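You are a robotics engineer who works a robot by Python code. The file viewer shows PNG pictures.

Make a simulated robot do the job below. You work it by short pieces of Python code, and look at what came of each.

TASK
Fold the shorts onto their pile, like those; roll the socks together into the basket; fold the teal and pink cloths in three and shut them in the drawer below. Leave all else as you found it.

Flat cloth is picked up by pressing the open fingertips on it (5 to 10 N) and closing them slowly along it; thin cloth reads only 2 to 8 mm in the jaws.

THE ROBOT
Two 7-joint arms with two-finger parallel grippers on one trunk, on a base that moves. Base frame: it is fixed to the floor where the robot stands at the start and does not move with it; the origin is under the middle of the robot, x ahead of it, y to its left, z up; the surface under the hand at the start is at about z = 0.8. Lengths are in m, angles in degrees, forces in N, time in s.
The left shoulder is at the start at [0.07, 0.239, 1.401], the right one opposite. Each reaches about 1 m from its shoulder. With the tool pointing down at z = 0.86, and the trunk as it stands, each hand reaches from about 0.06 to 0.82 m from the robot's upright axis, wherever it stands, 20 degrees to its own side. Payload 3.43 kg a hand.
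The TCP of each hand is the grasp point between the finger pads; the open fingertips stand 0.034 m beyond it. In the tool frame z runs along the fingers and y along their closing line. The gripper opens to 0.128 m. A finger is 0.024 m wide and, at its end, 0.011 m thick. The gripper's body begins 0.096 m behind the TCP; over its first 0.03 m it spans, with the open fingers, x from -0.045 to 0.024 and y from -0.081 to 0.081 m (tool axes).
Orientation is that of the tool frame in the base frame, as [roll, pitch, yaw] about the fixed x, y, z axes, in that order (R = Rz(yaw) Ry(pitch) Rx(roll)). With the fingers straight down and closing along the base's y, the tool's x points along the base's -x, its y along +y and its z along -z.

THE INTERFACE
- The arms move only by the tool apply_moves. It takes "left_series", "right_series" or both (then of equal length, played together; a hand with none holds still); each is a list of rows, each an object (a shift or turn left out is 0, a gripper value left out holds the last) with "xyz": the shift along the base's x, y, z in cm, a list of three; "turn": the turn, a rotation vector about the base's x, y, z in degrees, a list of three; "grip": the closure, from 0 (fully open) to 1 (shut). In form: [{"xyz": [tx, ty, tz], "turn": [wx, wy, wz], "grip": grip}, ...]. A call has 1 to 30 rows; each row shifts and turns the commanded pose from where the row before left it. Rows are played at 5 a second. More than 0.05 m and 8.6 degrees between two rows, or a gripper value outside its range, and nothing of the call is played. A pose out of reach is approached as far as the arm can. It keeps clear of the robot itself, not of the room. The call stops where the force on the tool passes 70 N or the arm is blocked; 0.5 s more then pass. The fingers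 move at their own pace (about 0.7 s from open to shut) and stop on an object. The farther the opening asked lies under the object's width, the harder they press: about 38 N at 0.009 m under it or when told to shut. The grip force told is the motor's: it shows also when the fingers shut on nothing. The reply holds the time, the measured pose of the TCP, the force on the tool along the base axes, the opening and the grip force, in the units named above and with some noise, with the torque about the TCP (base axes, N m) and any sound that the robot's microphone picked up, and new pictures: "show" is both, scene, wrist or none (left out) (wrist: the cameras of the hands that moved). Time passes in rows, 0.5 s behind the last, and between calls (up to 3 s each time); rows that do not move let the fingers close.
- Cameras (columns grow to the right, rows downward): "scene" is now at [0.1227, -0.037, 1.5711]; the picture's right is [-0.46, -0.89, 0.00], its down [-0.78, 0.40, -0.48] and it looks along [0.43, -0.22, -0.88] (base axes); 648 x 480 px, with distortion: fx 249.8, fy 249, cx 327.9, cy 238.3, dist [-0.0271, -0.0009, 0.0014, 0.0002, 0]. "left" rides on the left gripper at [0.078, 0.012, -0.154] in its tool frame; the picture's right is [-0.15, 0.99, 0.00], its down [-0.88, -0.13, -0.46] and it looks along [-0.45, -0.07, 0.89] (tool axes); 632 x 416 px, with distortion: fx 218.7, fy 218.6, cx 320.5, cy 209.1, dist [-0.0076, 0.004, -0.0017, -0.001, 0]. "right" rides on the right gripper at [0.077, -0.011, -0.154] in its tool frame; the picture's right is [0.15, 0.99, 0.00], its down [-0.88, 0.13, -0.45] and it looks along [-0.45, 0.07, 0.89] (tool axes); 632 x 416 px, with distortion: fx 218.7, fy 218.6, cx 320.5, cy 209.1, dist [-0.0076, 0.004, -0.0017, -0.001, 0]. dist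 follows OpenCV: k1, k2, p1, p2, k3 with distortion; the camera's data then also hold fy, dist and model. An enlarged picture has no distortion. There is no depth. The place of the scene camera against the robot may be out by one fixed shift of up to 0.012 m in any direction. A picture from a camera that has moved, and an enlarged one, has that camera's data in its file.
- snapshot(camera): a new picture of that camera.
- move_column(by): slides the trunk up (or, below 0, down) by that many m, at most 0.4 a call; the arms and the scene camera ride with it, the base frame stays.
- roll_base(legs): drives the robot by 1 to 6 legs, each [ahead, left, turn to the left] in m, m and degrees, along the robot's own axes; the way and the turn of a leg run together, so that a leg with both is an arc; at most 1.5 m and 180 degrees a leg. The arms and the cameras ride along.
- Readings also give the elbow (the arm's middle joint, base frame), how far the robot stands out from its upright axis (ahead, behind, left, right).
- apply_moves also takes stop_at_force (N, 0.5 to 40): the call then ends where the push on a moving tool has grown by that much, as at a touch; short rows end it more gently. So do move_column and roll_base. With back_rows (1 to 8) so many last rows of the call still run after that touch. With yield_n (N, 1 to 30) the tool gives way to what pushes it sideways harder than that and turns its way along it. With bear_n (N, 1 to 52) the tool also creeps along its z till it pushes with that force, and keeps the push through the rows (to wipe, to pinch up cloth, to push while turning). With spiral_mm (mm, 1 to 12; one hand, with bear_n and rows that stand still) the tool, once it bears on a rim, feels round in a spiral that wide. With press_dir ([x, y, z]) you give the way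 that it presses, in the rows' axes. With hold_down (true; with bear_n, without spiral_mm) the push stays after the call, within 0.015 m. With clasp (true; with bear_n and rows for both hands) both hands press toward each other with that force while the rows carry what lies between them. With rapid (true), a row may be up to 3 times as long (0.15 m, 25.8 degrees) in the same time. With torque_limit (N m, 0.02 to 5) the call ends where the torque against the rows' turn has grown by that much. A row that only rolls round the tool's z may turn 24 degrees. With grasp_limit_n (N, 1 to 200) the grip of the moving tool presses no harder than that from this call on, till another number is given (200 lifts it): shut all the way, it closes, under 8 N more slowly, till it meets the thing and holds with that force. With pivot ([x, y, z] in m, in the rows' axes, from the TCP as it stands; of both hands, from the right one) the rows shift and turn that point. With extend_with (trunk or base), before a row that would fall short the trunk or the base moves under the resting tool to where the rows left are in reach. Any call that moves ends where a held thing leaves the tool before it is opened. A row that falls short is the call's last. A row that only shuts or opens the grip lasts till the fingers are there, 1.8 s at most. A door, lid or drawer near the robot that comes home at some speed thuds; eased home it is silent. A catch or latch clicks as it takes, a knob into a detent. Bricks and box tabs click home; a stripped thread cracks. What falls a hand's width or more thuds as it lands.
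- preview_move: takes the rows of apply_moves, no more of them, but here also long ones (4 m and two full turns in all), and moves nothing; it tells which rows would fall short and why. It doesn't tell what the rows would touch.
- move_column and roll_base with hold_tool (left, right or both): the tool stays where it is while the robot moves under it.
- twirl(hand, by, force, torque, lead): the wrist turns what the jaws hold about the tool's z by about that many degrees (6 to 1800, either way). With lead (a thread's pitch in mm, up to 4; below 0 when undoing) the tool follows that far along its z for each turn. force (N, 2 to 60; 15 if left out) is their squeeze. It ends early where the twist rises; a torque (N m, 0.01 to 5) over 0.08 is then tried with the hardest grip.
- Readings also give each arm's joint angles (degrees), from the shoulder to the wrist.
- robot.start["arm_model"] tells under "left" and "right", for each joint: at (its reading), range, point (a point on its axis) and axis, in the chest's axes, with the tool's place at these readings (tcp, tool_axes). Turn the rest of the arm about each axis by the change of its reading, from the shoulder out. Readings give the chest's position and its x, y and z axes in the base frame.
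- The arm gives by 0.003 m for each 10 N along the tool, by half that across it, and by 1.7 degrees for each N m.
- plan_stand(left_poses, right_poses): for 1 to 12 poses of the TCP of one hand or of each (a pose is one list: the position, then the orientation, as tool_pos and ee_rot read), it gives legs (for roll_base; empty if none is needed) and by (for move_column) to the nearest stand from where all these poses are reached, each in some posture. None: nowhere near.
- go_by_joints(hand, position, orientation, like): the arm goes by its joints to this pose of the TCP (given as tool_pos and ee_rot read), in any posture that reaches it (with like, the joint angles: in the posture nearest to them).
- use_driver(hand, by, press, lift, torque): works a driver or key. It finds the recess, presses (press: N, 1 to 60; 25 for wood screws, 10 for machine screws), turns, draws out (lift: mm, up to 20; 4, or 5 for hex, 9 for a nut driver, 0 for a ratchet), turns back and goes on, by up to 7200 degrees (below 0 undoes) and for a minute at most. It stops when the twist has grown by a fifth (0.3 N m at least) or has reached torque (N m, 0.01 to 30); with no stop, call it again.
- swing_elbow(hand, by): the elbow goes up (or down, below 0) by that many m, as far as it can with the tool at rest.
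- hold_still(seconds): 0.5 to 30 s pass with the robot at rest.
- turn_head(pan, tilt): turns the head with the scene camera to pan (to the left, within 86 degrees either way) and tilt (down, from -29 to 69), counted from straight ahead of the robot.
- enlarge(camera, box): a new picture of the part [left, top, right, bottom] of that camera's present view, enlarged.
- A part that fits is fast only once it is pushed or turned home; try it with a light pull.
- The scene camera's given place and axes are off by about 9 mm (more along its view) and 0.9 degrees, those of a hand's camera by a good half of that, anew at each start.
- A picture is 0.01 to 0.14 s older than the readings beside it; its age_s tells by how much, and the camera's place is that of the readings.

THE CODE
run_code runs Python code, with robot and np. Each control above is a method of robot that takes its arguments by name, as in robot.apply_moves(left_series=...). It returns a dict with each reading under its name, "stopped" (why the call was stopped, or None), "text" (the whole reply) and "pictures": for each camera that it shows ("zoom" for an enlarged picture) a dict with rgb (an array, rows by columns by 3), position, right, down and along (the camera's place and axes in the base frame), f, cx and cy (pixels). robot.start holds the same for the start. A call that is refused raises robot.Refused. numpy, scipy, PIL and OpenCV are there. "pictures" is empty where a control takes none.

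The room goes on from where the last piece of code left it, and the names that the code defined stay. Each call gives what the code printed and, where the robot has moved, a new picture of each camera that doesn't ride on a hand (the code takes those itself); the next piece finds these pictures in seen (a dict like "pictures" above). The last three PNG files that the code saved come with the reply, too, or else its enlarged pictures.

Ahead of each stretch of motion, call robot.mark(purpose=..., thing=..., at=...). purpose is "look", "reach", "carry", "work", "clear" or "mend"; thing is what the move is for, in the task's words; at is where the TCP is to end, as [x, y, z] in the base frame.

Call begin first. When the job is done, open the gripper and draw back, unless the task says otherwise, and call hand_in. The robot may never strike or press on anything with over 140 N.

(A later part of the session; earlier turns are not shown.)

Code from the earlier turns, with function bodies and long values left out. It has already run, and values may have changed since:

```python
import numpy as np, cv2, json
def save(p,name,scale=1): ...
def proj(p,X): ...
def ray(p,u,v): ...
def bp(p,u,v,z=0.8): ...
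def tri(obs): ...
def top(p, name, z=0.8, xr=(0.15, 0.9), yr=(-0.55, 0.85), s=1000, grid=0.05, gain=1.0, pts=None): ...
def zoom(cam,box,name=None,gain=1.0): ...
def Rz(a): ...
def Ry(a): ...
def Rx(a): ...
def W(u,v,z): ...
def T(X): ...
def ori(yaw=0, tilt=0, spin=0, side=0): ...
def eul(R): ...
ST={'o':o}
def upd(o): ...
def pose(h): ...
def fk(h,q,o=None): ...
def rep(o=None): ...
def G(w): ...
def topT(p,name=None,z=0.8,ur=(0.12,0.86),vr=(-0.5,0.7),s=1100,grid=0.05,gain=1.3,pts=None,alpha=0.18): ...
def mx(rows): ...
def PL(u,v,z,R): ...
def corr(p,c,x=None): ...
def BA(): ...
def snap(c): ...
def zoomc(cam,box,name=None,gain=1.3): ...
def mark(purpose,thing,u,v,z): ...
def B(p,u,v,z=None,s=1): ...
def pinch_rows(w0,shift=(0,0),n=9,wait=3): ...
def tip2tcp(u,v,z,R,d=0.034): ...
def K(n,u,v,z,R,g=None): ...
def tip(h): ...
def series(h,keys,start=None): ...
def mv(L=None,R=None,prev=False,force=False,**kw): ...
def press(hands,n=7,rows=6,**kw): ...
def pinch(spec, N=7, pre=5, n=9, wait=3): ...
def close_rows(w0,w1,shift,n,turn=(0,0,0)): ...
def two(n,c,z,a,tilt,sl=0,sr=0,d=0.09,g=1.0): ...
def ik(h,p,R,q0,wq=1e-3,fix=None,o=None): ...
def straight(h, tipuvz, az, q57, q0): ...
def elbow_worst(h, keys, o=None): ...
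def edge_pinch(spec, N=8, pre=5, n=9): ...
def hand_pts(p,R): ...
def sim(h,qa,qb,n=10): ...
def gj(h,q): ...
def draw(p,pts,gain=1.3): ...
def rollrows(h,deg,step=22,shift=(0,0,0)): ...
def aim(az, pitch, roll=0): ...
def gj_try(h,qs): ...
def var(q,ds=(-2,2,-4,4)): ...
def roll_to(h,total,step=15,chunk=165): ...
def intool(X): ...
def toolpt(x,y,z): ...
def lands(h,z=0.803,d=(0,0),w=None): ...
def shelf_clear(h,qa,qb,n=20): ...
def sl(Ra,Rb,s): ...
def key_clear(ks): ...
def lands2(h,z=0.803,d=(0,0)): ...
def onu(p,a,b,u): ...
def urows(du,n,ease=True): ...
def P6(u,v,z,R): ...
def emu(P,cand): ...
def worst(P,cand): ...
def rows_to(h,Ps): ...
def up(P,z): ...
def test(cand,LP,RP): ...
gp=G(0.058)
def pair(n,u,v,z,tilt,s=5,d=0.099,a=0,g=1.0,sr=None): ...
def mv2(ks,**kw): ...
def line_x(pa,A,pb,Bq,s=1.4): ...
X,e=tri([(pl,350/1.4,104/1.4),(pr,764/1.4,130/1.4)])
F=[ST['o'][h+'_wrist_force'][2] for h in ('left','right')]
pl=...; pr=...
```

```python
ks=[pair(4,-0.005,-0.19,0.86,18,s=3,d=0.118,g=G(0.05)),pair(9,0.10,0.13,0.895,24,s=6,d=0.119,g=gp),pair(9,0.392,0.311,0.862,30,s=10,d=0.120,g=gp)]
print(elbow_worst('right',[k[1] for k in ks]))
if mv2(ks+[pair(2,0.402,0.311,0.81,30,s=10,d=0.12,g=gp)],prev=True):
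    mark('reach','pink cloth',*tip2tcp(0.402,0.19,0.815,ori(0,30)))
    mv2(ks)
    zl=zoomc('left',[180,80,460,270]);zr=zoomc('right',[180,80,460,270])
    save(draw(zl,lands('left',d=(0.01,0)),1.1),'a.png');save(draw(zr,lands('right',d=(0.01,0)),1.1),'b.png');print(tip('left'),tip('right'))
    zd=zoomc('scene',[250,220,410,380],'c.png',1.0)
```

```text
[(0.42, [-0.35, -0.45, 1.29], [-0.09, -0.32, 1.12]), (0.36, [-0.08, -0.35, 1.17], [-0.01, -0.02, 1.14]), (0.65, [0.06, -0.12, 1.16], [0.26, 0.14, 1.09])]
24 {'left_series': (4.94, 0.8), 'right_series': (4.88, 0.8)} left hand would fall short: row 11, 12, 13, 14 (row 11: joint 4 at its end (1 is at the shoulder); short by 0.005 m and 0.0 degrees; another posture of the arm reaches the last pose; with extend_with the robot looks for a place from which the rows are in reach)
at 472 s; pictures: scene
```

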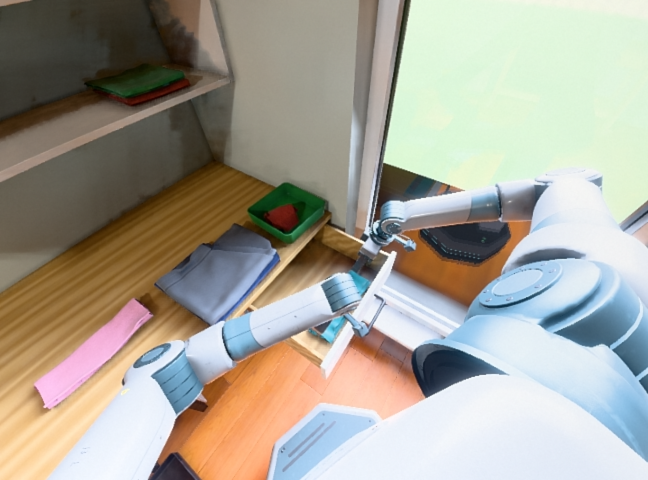

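```python
ks=[pair(4,0.01,-0.195,0.86,18,s=3,d=0.118,g=G(0.05)),pair(9,0.19,0.08,0.91,22,s=6,d=0.119,g=gp),pair(8,0.392,0.311,0.865,30,s=10,d=0.120,g=gp)]
if mv2(ks+[pair(2,0.402,0.311,0.81,30,s=10,d=0.12,g=gp)],prev=True):
    mark('reach','pink cloth',*tip2tcp(0.402,0.19,0.815,ori(0,30)))
    mv2(ks)
    zl=zoomc('left',[180,80,460,270]);zr=zoomc('right',[180,80,460,270])
    save(draw(zl,lands('left',d=(0.01,0)),1.1),'a.png');save(draw(zr,lands('right',d=(0.01,0)),1.1),'b.png');print(tip('left'),tip('right'))
    zd=zoomc('scene',[250,220,410,380],'c.png',1.0)
```

```text
26 {'left_series': (4.38, 0.99), 'right_series': (4.31, 0.99)} every row is in reach
left uvz [0.3751 0.4372 0.8936] rot [-169.3, 29.9, -171.6] F [-2.1, 2.4, -1.4] w 0.058 gf 0.1 q [79.1, 68.6, -107.8, 113.1, 43.1, -47.6, 81.8] elb [0.107 0.749 1.24 ] wr [0.256 0.482 1.096]
right uvz [0.3753 0.1851 0.8939] rot [170.0, 29.9, -171.9] F [1.1, 0.8, -1.0] w 0.0577 gf 0.1 q [56.1, -1.2, -68.6, 76.9, 35.3, -73.0, 47.8] elb [ 0.021 -0.094  1.058] wr [0.257 0.145 1.097]
t 477.3 base [-0.3601, 0.1794, -10.6] chest z 1.2863 ["left joints allow a turn about the tool's z of: [270.0, -100.0]", "right joints allow a turn about the tool's z of: [110.0, -270.0]", 'stops so far: 1']
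[0.3919 0.431  0.8646] [0.392  0.191  0.8649]
at 477 s; pictures: scene, a.png, b.png, c.png
```

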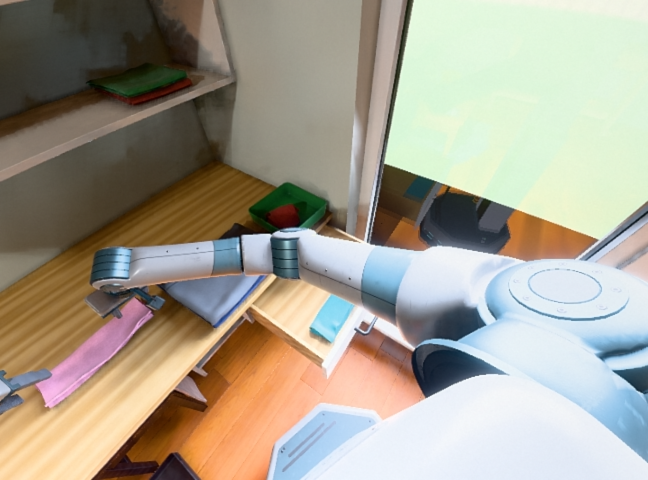

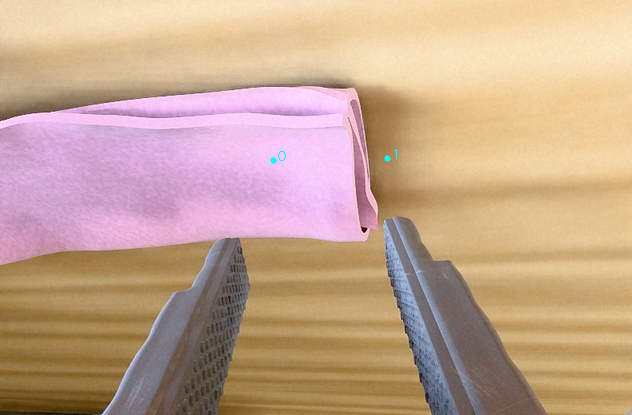

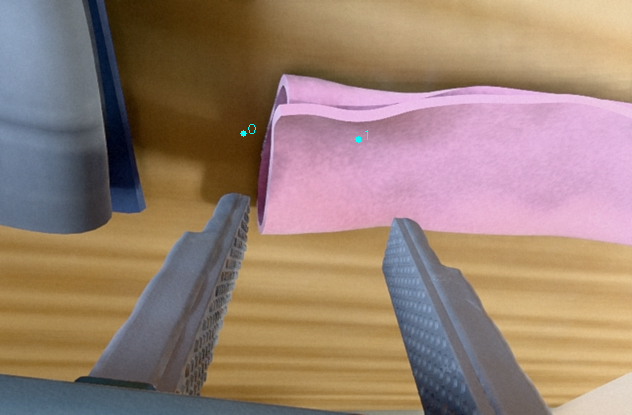

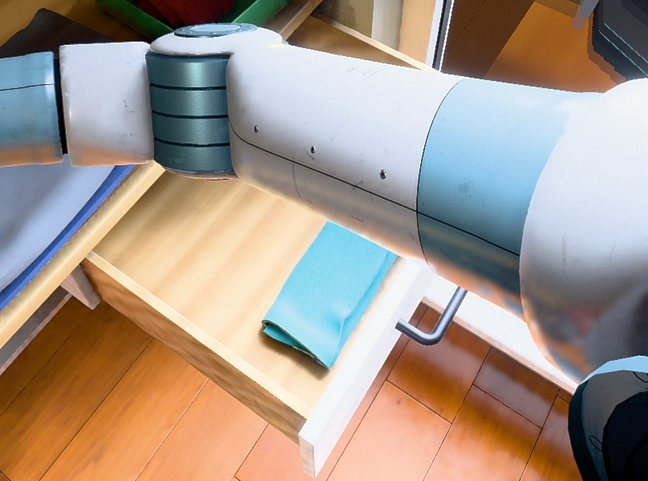

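```python
print('L',B(zl,369,160),B(zl,356,90,z=0.808),B(zl,377,226,z=0.818),B(zl,364,239,z=0.818),B(zl,348,122,z=0.82))
print('R',B(zr,264,155),B(zr,285,76,z=0.81),B(zr,262,232,z=0.818),B(zr,275,116,z=0.825))
topT(zd,'a.png',z=0.655,ur=(-0.14,0.2),vr=(-0.42,0.0),s=1900,grid=0.02,gain=0.9);
```

```text
L [0.3955 0.4503 0.803 ] [0.3518 0.4499 0.808 ] [0.4288 0.4515 0.818 ] [0.4396 0.4433 0.818 ] [0.3578 0.4463 0.82  ]
R [0.4079 0.1738 0.803 ] [0.3569 0.176  0.81  ] [0.4521 0.1779 0.818 ] [0.3657 0.1726 0.825 ]
at 477 s; pictures: a.png
```

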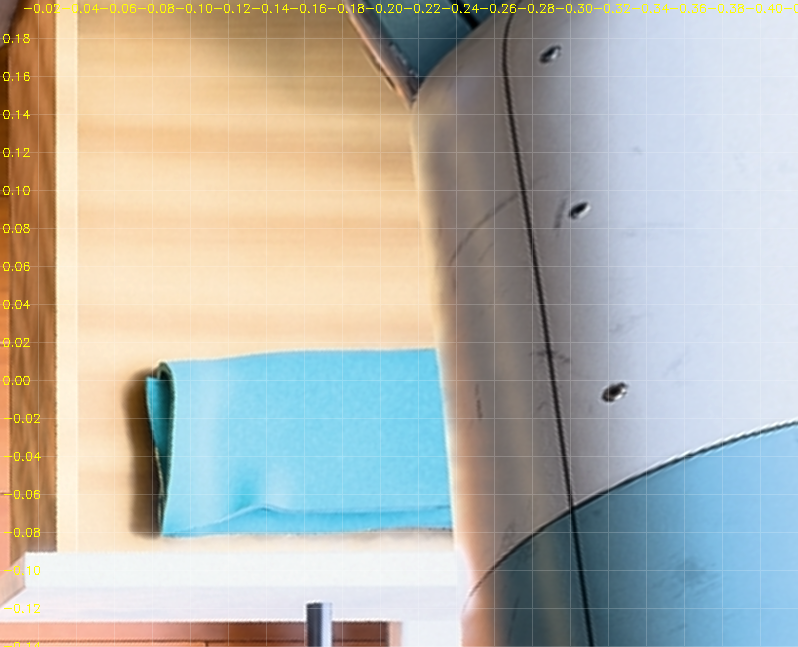

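```python
mv(L=[K(4,0.404,0.433,0.815,ori(0,24,side=-9.5),gp)],R=[K(4,0.411,0.192,0.815,ori(0,24,side=9.5),gp)])
o=edge_pinch({'left':(0.058,(0,-0.025),(0,0,0)),'right':(0.058,(0,0.025),(0,0,0))},N=8,pre=4,n=7)
print(tip('left'),tip('right'))
if min(o['left_width'],o['right_width'])>0.006 and min(o['left_grip_force'],o['right_grip_force'])>15:
    mark('carry','pink cloth',*tip2tcp(0.095,-0.317,0.662,ori(0,24)))
    mv2([pair(5,0.385,0.305,0.88,24,s=8,d=0.098)])
zl=zoomc('left',[140,60,440,260],'a.png',1.1);zr=zoomc('right',[200,60,500,260],'b.png',1.1);zs=zoomc('scene',[0,250,220,430],'c.png',1.1)
```

```text
left uvz [0.3909 0.4382 0.8453] rot [-170.6, 23.9, -172.2] F [-1.6, 1.4, -0.6] w 0.058 gf 0.0 q [77.0, 63.7, -109.0, 103.3, 52.1, -44.1, 74.8] elb [0.13  0.724 1.225] wr [0.294 0.479 1.06 ]
right uvz [0.3968 0.1865 0.8453] rot [170.5, 24.1, -172.3] F [0.3, 0.2, -0.4] w 0.0577 gf 0.1 q [56.3, -6.5, -67.9, 61.3, 39.5, -68.9, 41.1] elb [ 0.03  -0.055  1.062] wr [0.299 0.15  1.06 ]
t 478.6 base [-0.3601, 0.1794, -10.6] chest z 1.2863 ["left joints allow a turn about the tool's z of: [270.0, -110.0]", "right joints allow a turn about the tool's z of: [120.0, -230.0]", 'stops so far: 1']
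left uvz [0.3907 0.4141 0.8425] rot [-170.8, 24.7, -172.1] F [-1.9, 5.0, 8.9] w 0.0109 gf 35.0 q [75.5, 61.1, -107.5, 103.3, 49.3, -46.1, 78.4] elb [0.139 0.709 1.217] wr [0.291 0.454 1.056]
right uvz [0.3972 0.2101 0.8411] rot [170.2, 24.3, -172.0] F [0.3, -2.3, 7.4] w 0.0123 gf 36.7 q [56.0, -9.4, -68.1, 57.9, 38.5, -67.6, 40.9] elb [ 0.03  -0.034  1.064] wr [0.299 0.172 1.055]
t 481.6 base [-0.3601, 0.1794, -10.6] chest z 1.2863 ["left joints allow a turn about the tool's z of: [270.0, -110.0]", "right joints allow a turn about the tool's z of: [100.0, -230.0]", 'stops so far: 1']
[0.4048 0.4087 0.812 ] [0.411  0.2159 0.8106]
left uvz [0.3709 0.4071 0.9066] rot [-172.1, 23.4, -172.3] F [-1.4, 1.4, -1.4] w 0.0104 gf 32.5 q [81.0, 64.0, -105.0, 111.9, 54.4, -55.8, 77.4] elb [0.133 0.724 1.242] wr [0.275 0.442 1.122]
right uvz [0.3712 0.2035 0.9067] rot [172.4, 23.8, -172.3] F [0.5, 0.9, -0.7] w 0.0112 gf 32.6 q [58.1, -6.0, -66.8, 72.3, 37.9, -80.2, 47.4] elb [ 0.036 -0.062  1.074] wr [0.274 0.174 1.122]
t 483.1 base [-0.3601, 0.1794, -10.6] chest z 1.2863 ["left joints allow a turn about the tool's z of: [260.0, -100.0]", "right joints allow a turn about the tool's z of: [110.0, -240.0]", 'stops so far: 1']
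at 483 s; pictures: scene, a.png, b.png, c.png
```

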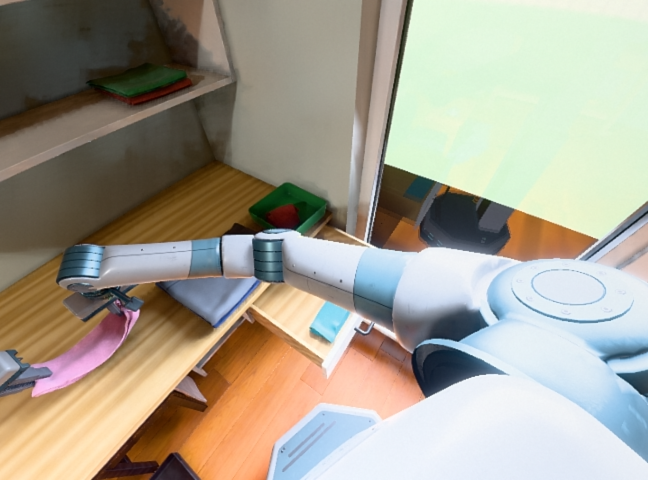

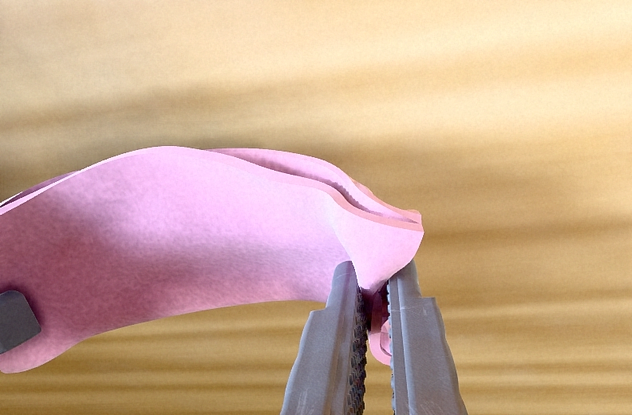

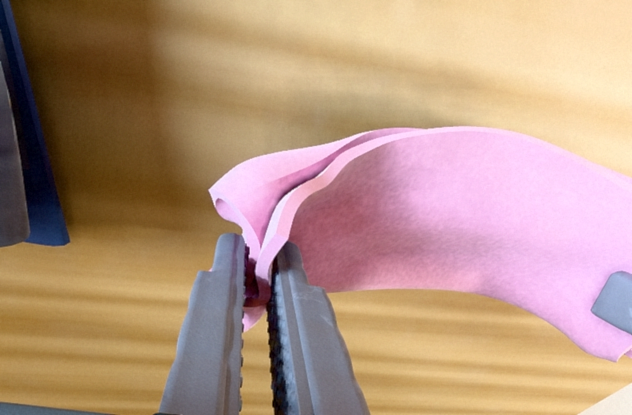

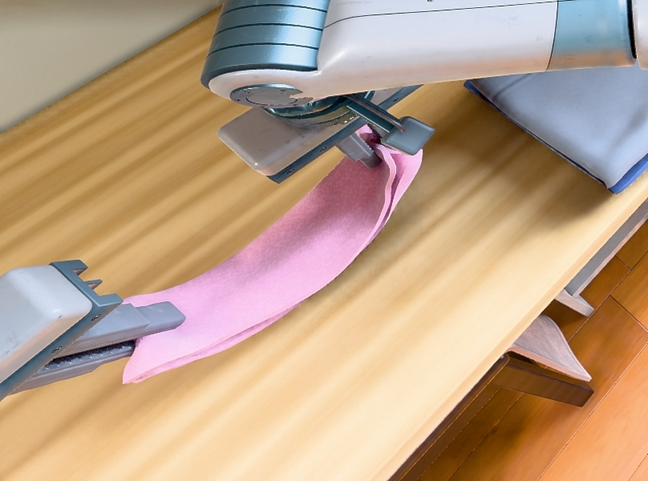

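```python
ks=[pair(6,0.235,0.19,0.935,24,s=6,d=0.104),pair(7,0.115,-0.05,0.915,24,s=4.5,d=0.105),pair(5,0.09,-0.219,0.84,24,s=3.5,d=0.105),pair(5,0.092,-0.219,0.715,24,s=3.5,d=0.105)]
print(elbow_worst('right',[k[1] for k in ks]))
if mv2(ks+[pair(2,0.095,-0.219,0.658,24,s=3.5,d=0.105),pair(2,0.095,-0.219,0.672,24,s=3,d=0.117)],prev=True):
    mv2(ks)
    pl=snap('left');pr=snap('right');save(pl,'b.png',1.4);save(pr,'c.png',1.4);print(tip('left'),tip('right'))
```

```text
[(0.48, [0.01, -0.26, 1.21], [0.12, 0.06, 1.18]), (0.39, [-0.21, -0.43, 1.24], [0.0, -0.18, 1.16]), (0.49, [-0.29, -0.44, 1.26], [-0.02, -0.34, 1.09]), (0.56, [-0.25, -0.43, 1.2], [-0.02, -0.34, 0.96])]
27 {'left_series': (4.71, 0.35), 'right_series': (4.68, 0.26)} every row is in reach
left uvz [ 0.0754 -0.1157  0.7471] rot [-176.1, 23.7, -171.8] F [-0.8, -1.1, -0.5] w 0.0104 gf 32.7 q [61.2, -14.4, -111.0, 76.9, 41.5, -81.3, 123.5] elb [0.104 0.193 1.08 ] wr [-0.022 -0.098  0.964]
right uvz [ 0.0773 -0.3275  0.7451] rot [175.8, 24.1, -172.2] F [-0.5, 2.5, -0.7] w 0.0112 gf 32.8 q [26.4, 60.0, -54.6, 98.3, 55.2, -47.8, 16.4] elb [-0.332 -0.401  1.081] wr [-0.021 -0.343  0.962]
t 488.3 base [-0.3601, 0.1794, -10.6] chest z 1.2862 ["left joints allow a turn about the tool's z of: [310.0, -70.0]", "right joints allow a turn about the tool's z of: [230.0, -250.0]", 'stops so far: 1']
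[ 0.0891 -0.1179  0.716 ] [ 0.0912 -0.3251  0.7141]
at 488 s; pictures: scene, b.png, c.png
```

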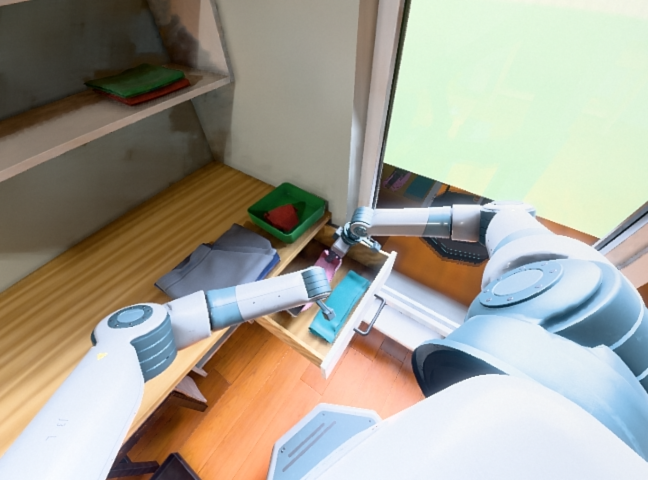

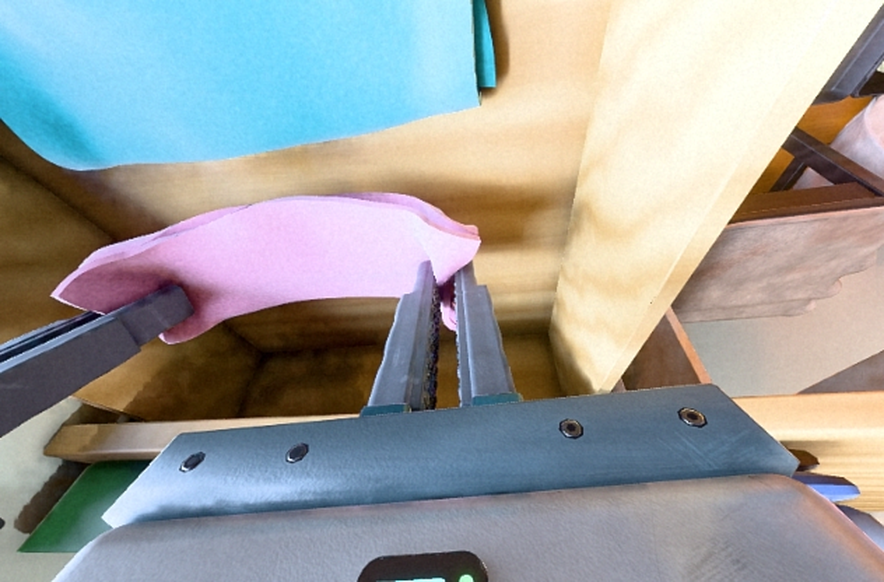

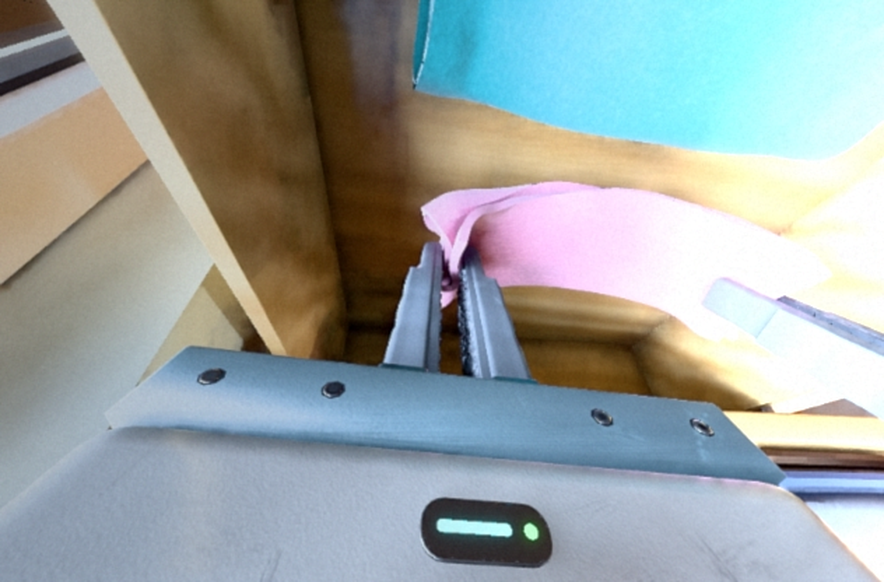

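```python
mv2([pair(5,0.092,-0.219,0.662,19,s=2.5,d=0.103)])
F=[np.linalg.norm(ST['o'][h+'_wrist_force']) for h in ('left','right')]
pl=snap('left');save(pl,'a.png',1.3)
if max(F)<12:
    mark('clear','pink cloth',*tip2tcp(0.08,-0.335,0.77,ori(0,19)))
    mv2([pair(4,0.092,-0.219,0.675,19,s=2.5,d=0.114,g=(G(0.010),G(0.05))),pair(5,0.08,-0.219,0.77,19,s=2.5,d=0.118,g=G(0.05))])
    pl=snap('left');pr=snap('right');save(pl,'b.png',1.4);save(pr,'c.png',1.4)
```

```text
left uvz [ 0.0826 -0.1134  0.6935] rot [-177.7, 19.0, -172.3] F [-0.9, -1.4, 1.3] w 0.0104 gf 32.6 q [57.1, -15.0, -111.4, 66.6, 44.1, -73.8, 116.8] elb [0.086 0.195 1.057] wr [ 0.004 -0.102  0.919]
right uvz [ 0.0807 -0.3236  0.6946] rot [177.8, 19.2, -171.8] F [-0.2, 2.7, 0.1] w 0.0112 gf 32.7 q [27.3, 54.2, -56.8, 90.9, 52.7, -50.7, 15.2] elb [-0.306 -0.382  1.052] wr [ 0.001 -0.332  0.919]
t 489.9 base [-0.3601, 0.1794, -10.6] chest z 1.287 ["left joints allow a turn about the tool's z of: [120.0, -70.0]", "right joints allow a turn about the tool's z of: [240.0, -240.0]", 'stops so far: 1']
left uvz [ 0.07   -0.0971  0.8016] rot [-177.4, 19.2, -172.2] F [-1.5, 1.0, -0.9] w 0.0504 gf 0.0 q [65.3, -10.6, -105.7, 86.5, 47.9, -86.6, 122.8] elb [0.134 0.211 1.105] wr [-0.01  -0.084  1.026]
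right uvz [ 0.0699 -0.3373  0.8027] rot [177.8, 18.7, -172.4] F [-0.1, 0.2, -0.7] w 0.0504 gf 0.0 q [32.2, 63.3, -54.8, 104.1, 58.6, -59.4, 19.2] elb [-0.328 -0.416  1.113] wr [-0.008 -0.344  1.028]
t 493.2 base [-0.3601, 0.1794, -10.6] chest z 1.2868 ["left joints allow a turn about the tool's z of: [310.0, -80.0]", "right joints allow a turn about the tool's z of: [230.0, -200.0]", 'stops so far: 1']
at 493 s; pictures: scene, a.png, b.png, c.png
```

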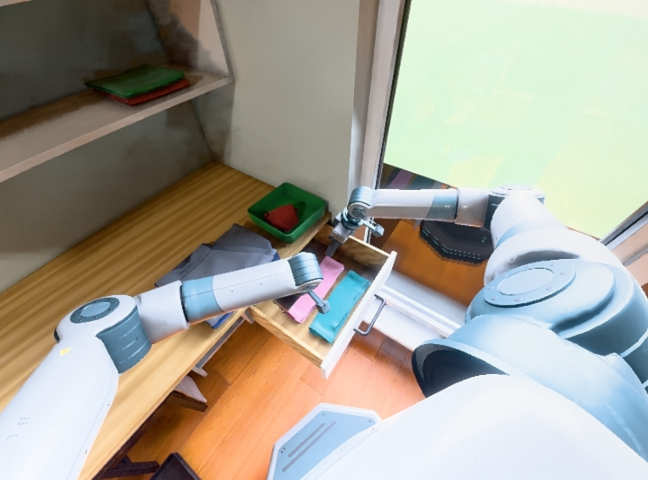

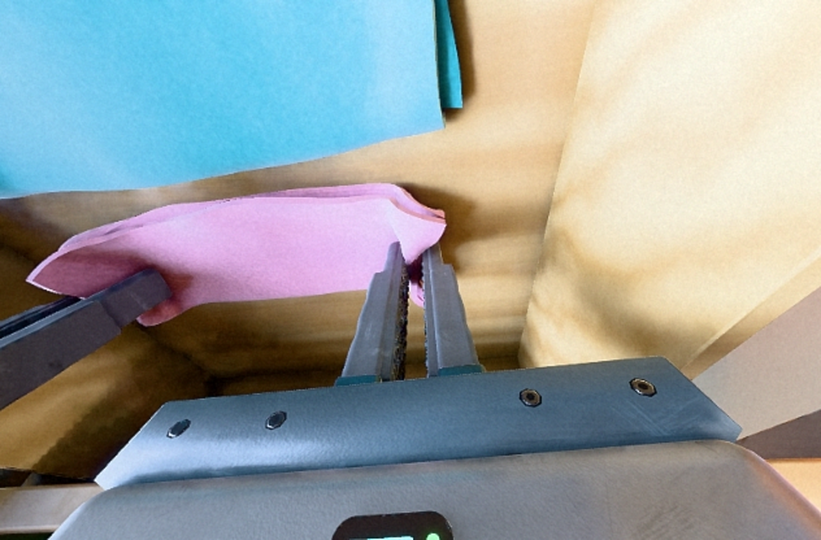

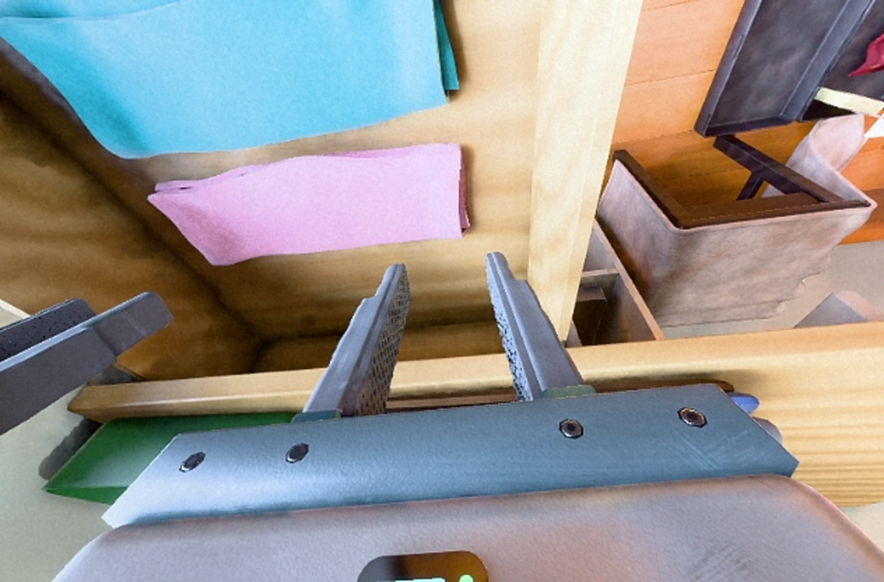

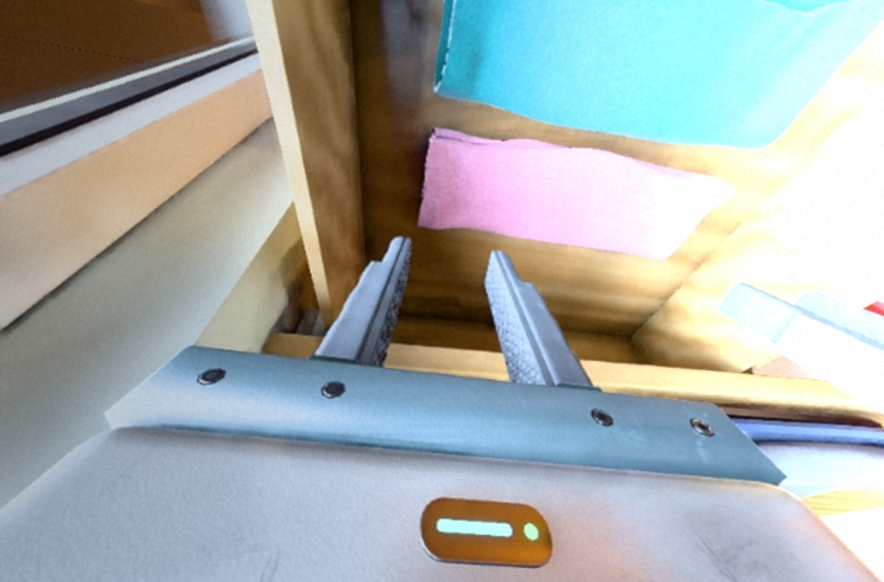

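```python
topT(pl,'a.png',z=0.657,ur=(-0.12,0.18),vr=(-0.42,-0.02),s=2000,grid=0.02,gain=0.8)
topT(pr,'b.png',z=0.657,ur=(-0.12,0.18),vr=(-0.42,-0.02),s=2000,grid=0.02,gain=0.8)
zd=zoomc('scene',[270,240,390,360],'c.png',0.9)
```

```text
at 493 s; pictures: a.png, b.png, c.png
```

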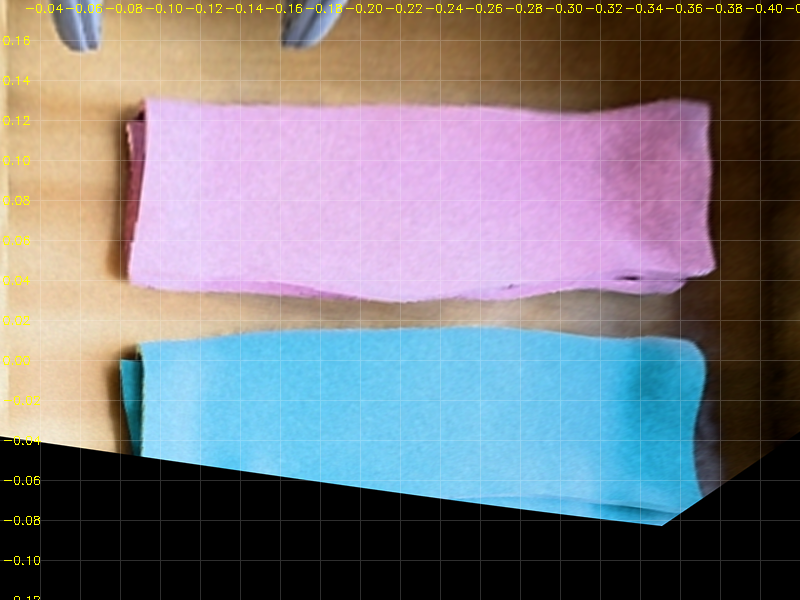

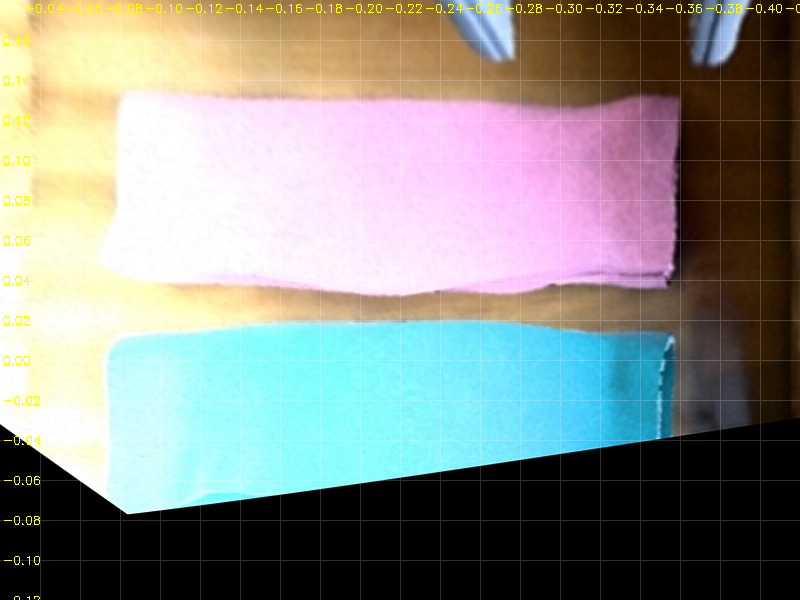

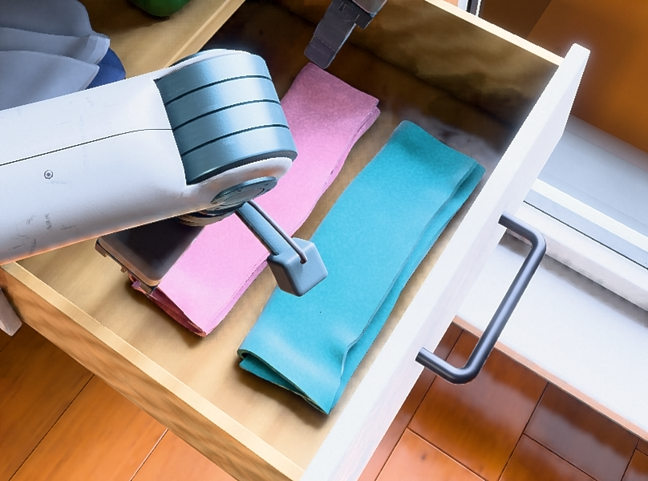

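```python
Rp=ori(-12,54)
Rk=[K(4,0.03,-0.31,0.825,ori(-2,26,side=2),G(0.04)),K(7,-0.155,-0.235,0.815,ori(-10,48),1.0),K(4,-0.15,-0.216,0.748,Rp,1.0)]
Lk=[K(4,0.085,-0.06,0.885,ori(0,20,side=-3),G(0.06)),K(7,0.21,0.17,0.915,ori(0,22,side=-6),G(0.11)),K(4,0.24,0.32,0.915,ori(0,24,side=-8),0.0)]
print(elbow_worst('right',Rk))
ok=mv(L=Lk+[K(8,0.24,0.32,0.915,ori(0,24,side=-8),0.0)],R=Rk+[K(8,0.17,-0.216,0.748,Rp,1.0)],prev=True)
if ok:
    mark('reach','drawer',*Rk[-1][1])
    mv(L=Lk,R=Rk)
    pr=snap('right');save(pr,'a.png',1.4);zd=zoomc('scene',[230,210,430,390],'b.png',0.9);print(tip('right'))
```

```text
[(0.44, [-0.32, -0.45, 1.27], [-0.09, -0.32, 1.07]), (0.34, [-0.34, -0.45, 1.23], [-0.35, -0.2, 1.0]), (0.41, [-0.35, -0.42, 1.13], [-0.37, -0.17, 0.91])]
30 {'left_series': (3.57, 0.47), 'right_series': (4.41, 2.65)} every row is in reach
left uvz [0.2266 0.3253 0.9458] rot [-171.8, 24.0, -172.0] F [-1.2, 1.5, -0.4] w 0.128 gf 0.1 q [80.4, 58.4, -104.4, 137.4, 43.7, -75.8, 104.0] elb [0.155 0.689 1.237] wr [0.129 0.361 1.161]
right uvz [-0.1769 -0.2091  0.7683] rot [-180.0, 54.0, 176.4] F [-0.4, 0.9, -0.8] w 0.0 gf 27.1 q [-18.6, 72.0, -64.4, 126.9, -59.9, -56.5, 112.7] elb [-0.498 -0.387  1.131] wr [-0.367 -0.169  0.908]
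t 496.7 base [-0.3602, 0.1794, -10.6] chest z 1.2866 ["left joints allow a turn about the tool's z of: [300.0, -80.0]", "right joints allow a turn about the tool's z of: [60.0, -290.0]", 'stops so far: 1']
[-0.15   -0.2146  0.7483]
at 497 s; pictures: scene, a.png, b.png
```

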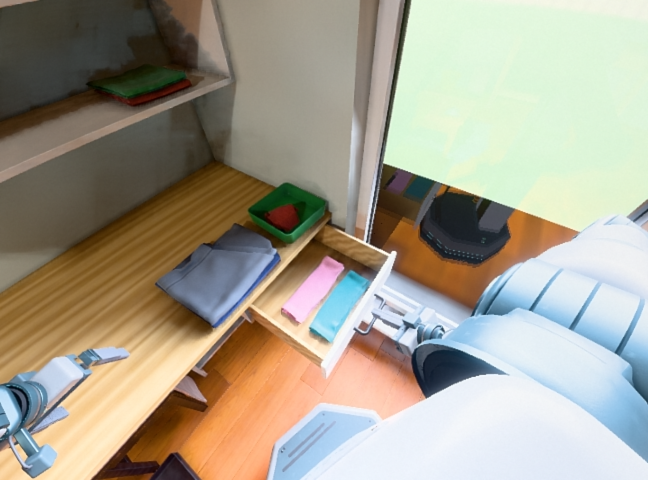

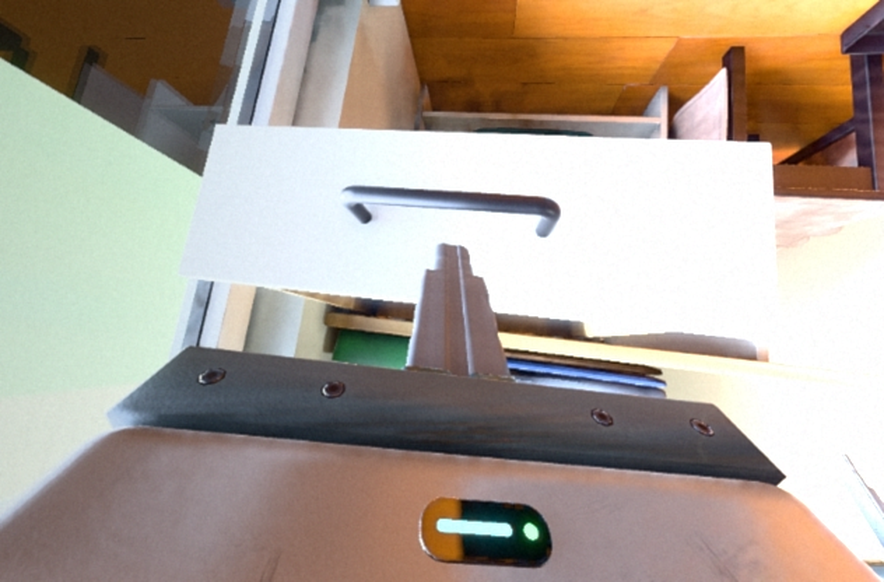

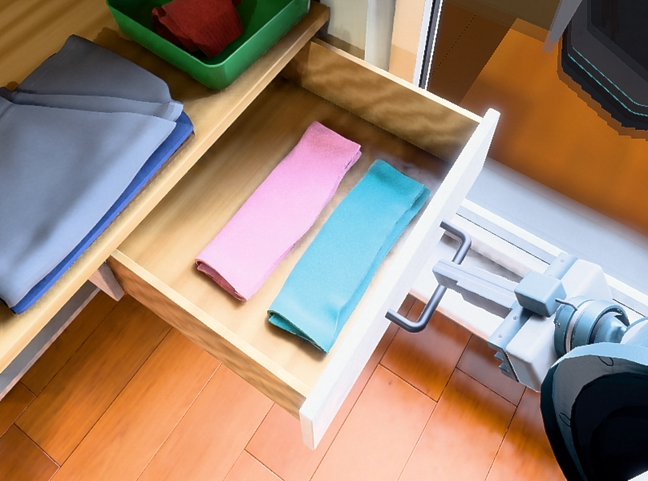

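```python
mark('work','drawer',*tip2tcp(0.16,-0.216,0.748,Rp))
steps=[0.008,0.008,0.009,0.014]+[0.02]*11+[0.013,0.008]
o=upd(robot.apply_moves(right_series=[{'xyz':[float(a) for a in W(s,0,0)*100]} for s in steps]));rep(o);print(tip('right'))
if not o['stopped'] and np.linalg.norm(o['right_wrist_force'])<24:
    o=upd(robot.apply_moves(right_series=urows(0.045,12,False),stop_at_force=12));rep(o);print(tip('right'))
pr=snap('right');save(pr,'a.png',1.4);zd=zoomc('scene',[200,190,400,370],'b.png',1.1)
```

```text
left uvz [0.2258 0.3256 0.946 ] rot [-171.9, 24.0, -171.9] F [-1.5, 1.6, -0.3] w 0.128 gf 0.1 q [80.2, 58.3, -104.2, 137.4, 43.8, -76.1, 104.1] elb [0.154 0.689 1.236] wr [0.128 0.36  1.16 ]
right uvz [ 0.0974 -0.2086  0.769 ] rot [180.0, 53.8, 176.6] F [-14.2, -0.3, 2.9] w 0.0 gf 26.4 q [17.6, 53.3, -64.1, 114.5, -16.7, -50.2, 79.9] elb [-0.347 -0.36   1.025] wr [-0.091 -0.17   0.91 ]
t 500.5 base [-0.3601, 0.1794, -10.6] chest z 1.2865 ["right joints allow a turn about the tool's z of: [200.0, -300.0]", 'stops so far: 1']
[ 0.1243 -0.2139  0.7489]
left uvz [0.2248 0.3256 0.9466] rot [-171.9, 24.1, -172.0] F [-1.9, 1.7, -0.8] w 0.128 gf 0.0 q [80.2, 58.3, -104.2, 137.4, 43.8, -76.1, 104.1] elb [0.153 0.689 1.237] wr [0.126 0.361 1.161]
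right uvz [ 0.1376 -0.2084  0.7691] rot [-180.0, 53.6, 176.7] F [-23.0, 0.5, 3.7] w 0.0 gf 27.0 q [21.9, 49.7, -64.2, 110.0, -12.1, -49.3, 76.2] elb [-0.317 -0.351  1.015] wr [-0.051 -0.17   0.911]
t 503.2 base [-0.3603, 0.1794, -10.6] chest z 1.2866 ["right joints allow a turn about the tool's z of: [200.0, -310.0]", 'heard: thud', 'stops so far: 1']
[ 0.1644 -0.2137  0.7489]
at 503 s; pictures: scene, a.png, b.png
```

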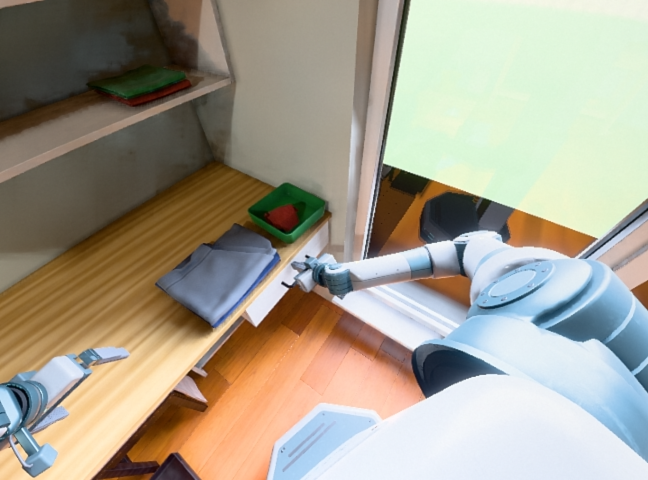

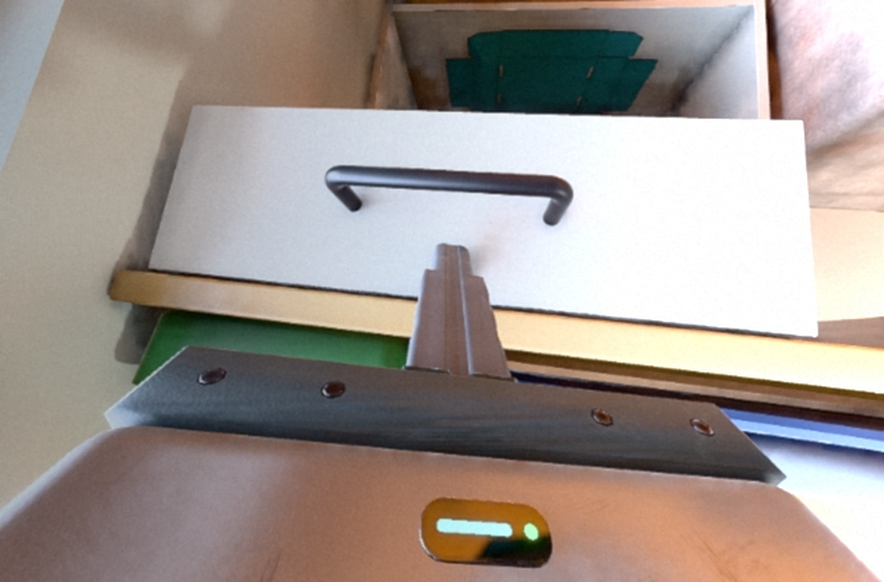

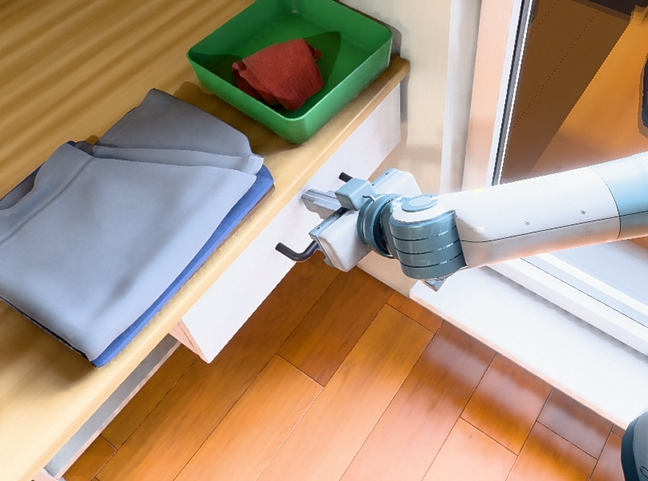

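```python
Rk=[K(3,0.11,-0.214,0.775,Rp,1.0),K(6,0.01,-0.19,0.85,ori(-10,48),0.0)]
mark('clear','drawer',*Rk[-1][1])
mv(R=Rk)
ps=snap('scene');pr=snap('right')
zd=zoomc('scene',[140,170,360,350],'a.png',1.2)
topT(zd,'b.png',z=0.84,ur=(0.10,0.52),vr=(-0.5,0.16),s=1400,grid=0.05)
zr=zoomc('right',[120,40,560,330],'c.png',1.1)
```

```text
left uvz [0.2264 0.3255 0.9456] rot [-172.0, 24.0, -171.9] F [-1.2, 2.2, -1.2] w 0.128 gf 0.0 q [80.2, 58.3, -104.2, 137.6, 43.7, -76.2, 104.2] elb [0.156 0.688 1.236] wr [0.128 0.36  1.16 ]
right uvz [-0.0043 -0.1878  0.8723] rot [-179.8, 48.4, 177.4] F [0.2, 0.3, -1.5] w 0.128 gf 0.1 q [14.5, 66.9, -63.7, 140.9, -9.0, -65.0, 77.7] elb [-0.396 -0.403  1.102] wr [-0.18  -0.153  1.03 ]
t 505.5 base [-0.3601, 0.1794, -10.6] chest z 1.2865 ["right joints allow a turn about the tool's z of: [200.0, -290.0]", 'stops so far: 1']
at 506 s; pictures: scene, a.png, b.png, c.png
```

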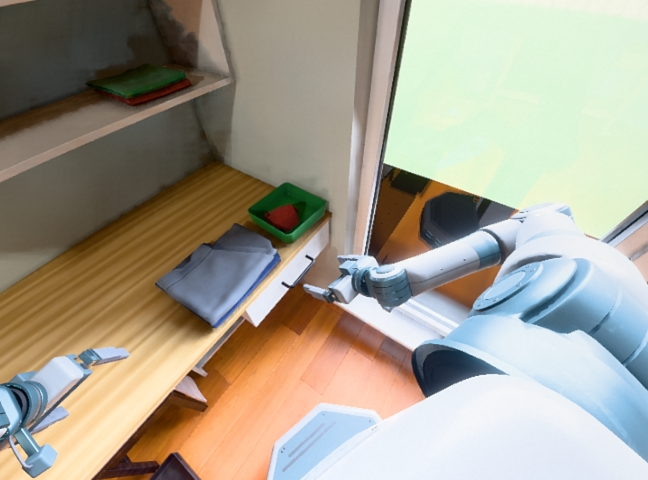

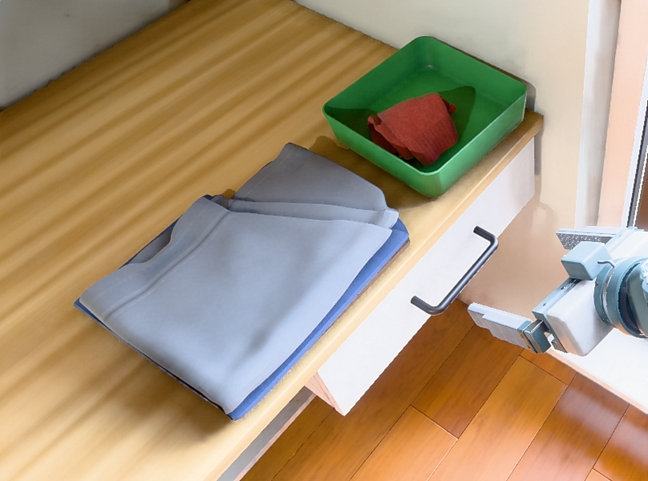

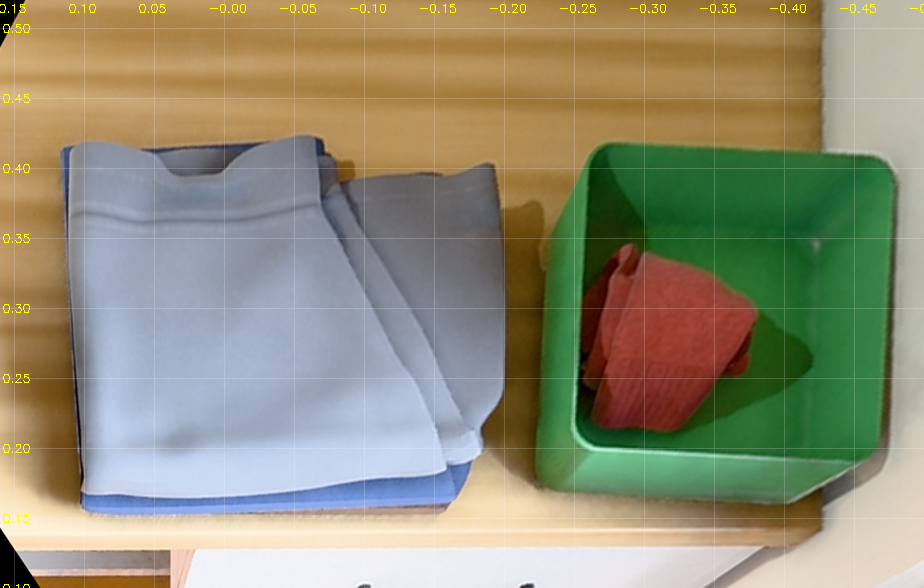

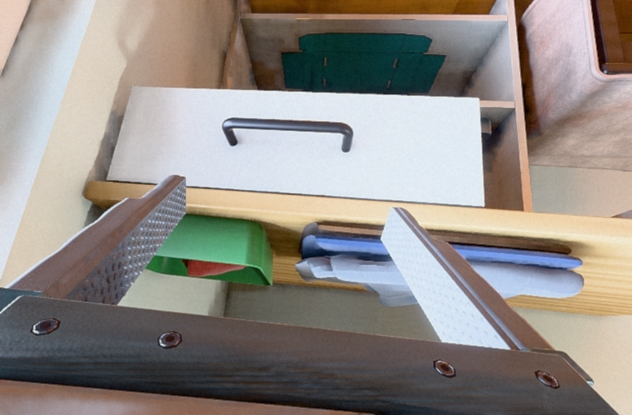

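```python
for a,b in (((346,150),(414,299)),((234,143),(477,230)),((479,98),(345,415))):
    X,e=tri([(zr,*a),(zd,*b)]);print(np.round(T(X),4),e)
print('counter edge',B(zd,420,243,z=0.801),B(zd,300,362,z=0.801))
```

```text
[ 0.1631 -0.1467  0.7154] [array([ 0.7, -0.4]), array([ 0.2, -0.7])]
[ 0.161  -0.283   0.7161] [array([-0.2,  0.1]), array([-0.1,  0.1])]
[0.1664 0.0063 0.6336] [array([ 0.7, -0.5]), array([-0.1, -0.7])]
counter edge [ 0.1669 -0.1808  0.801 ] [0.1731 0.0165 0.801 ]
at 506 s; pictures: none, as the robot has not moved
```

Request:
hand_in()

```text
Handed in.
```

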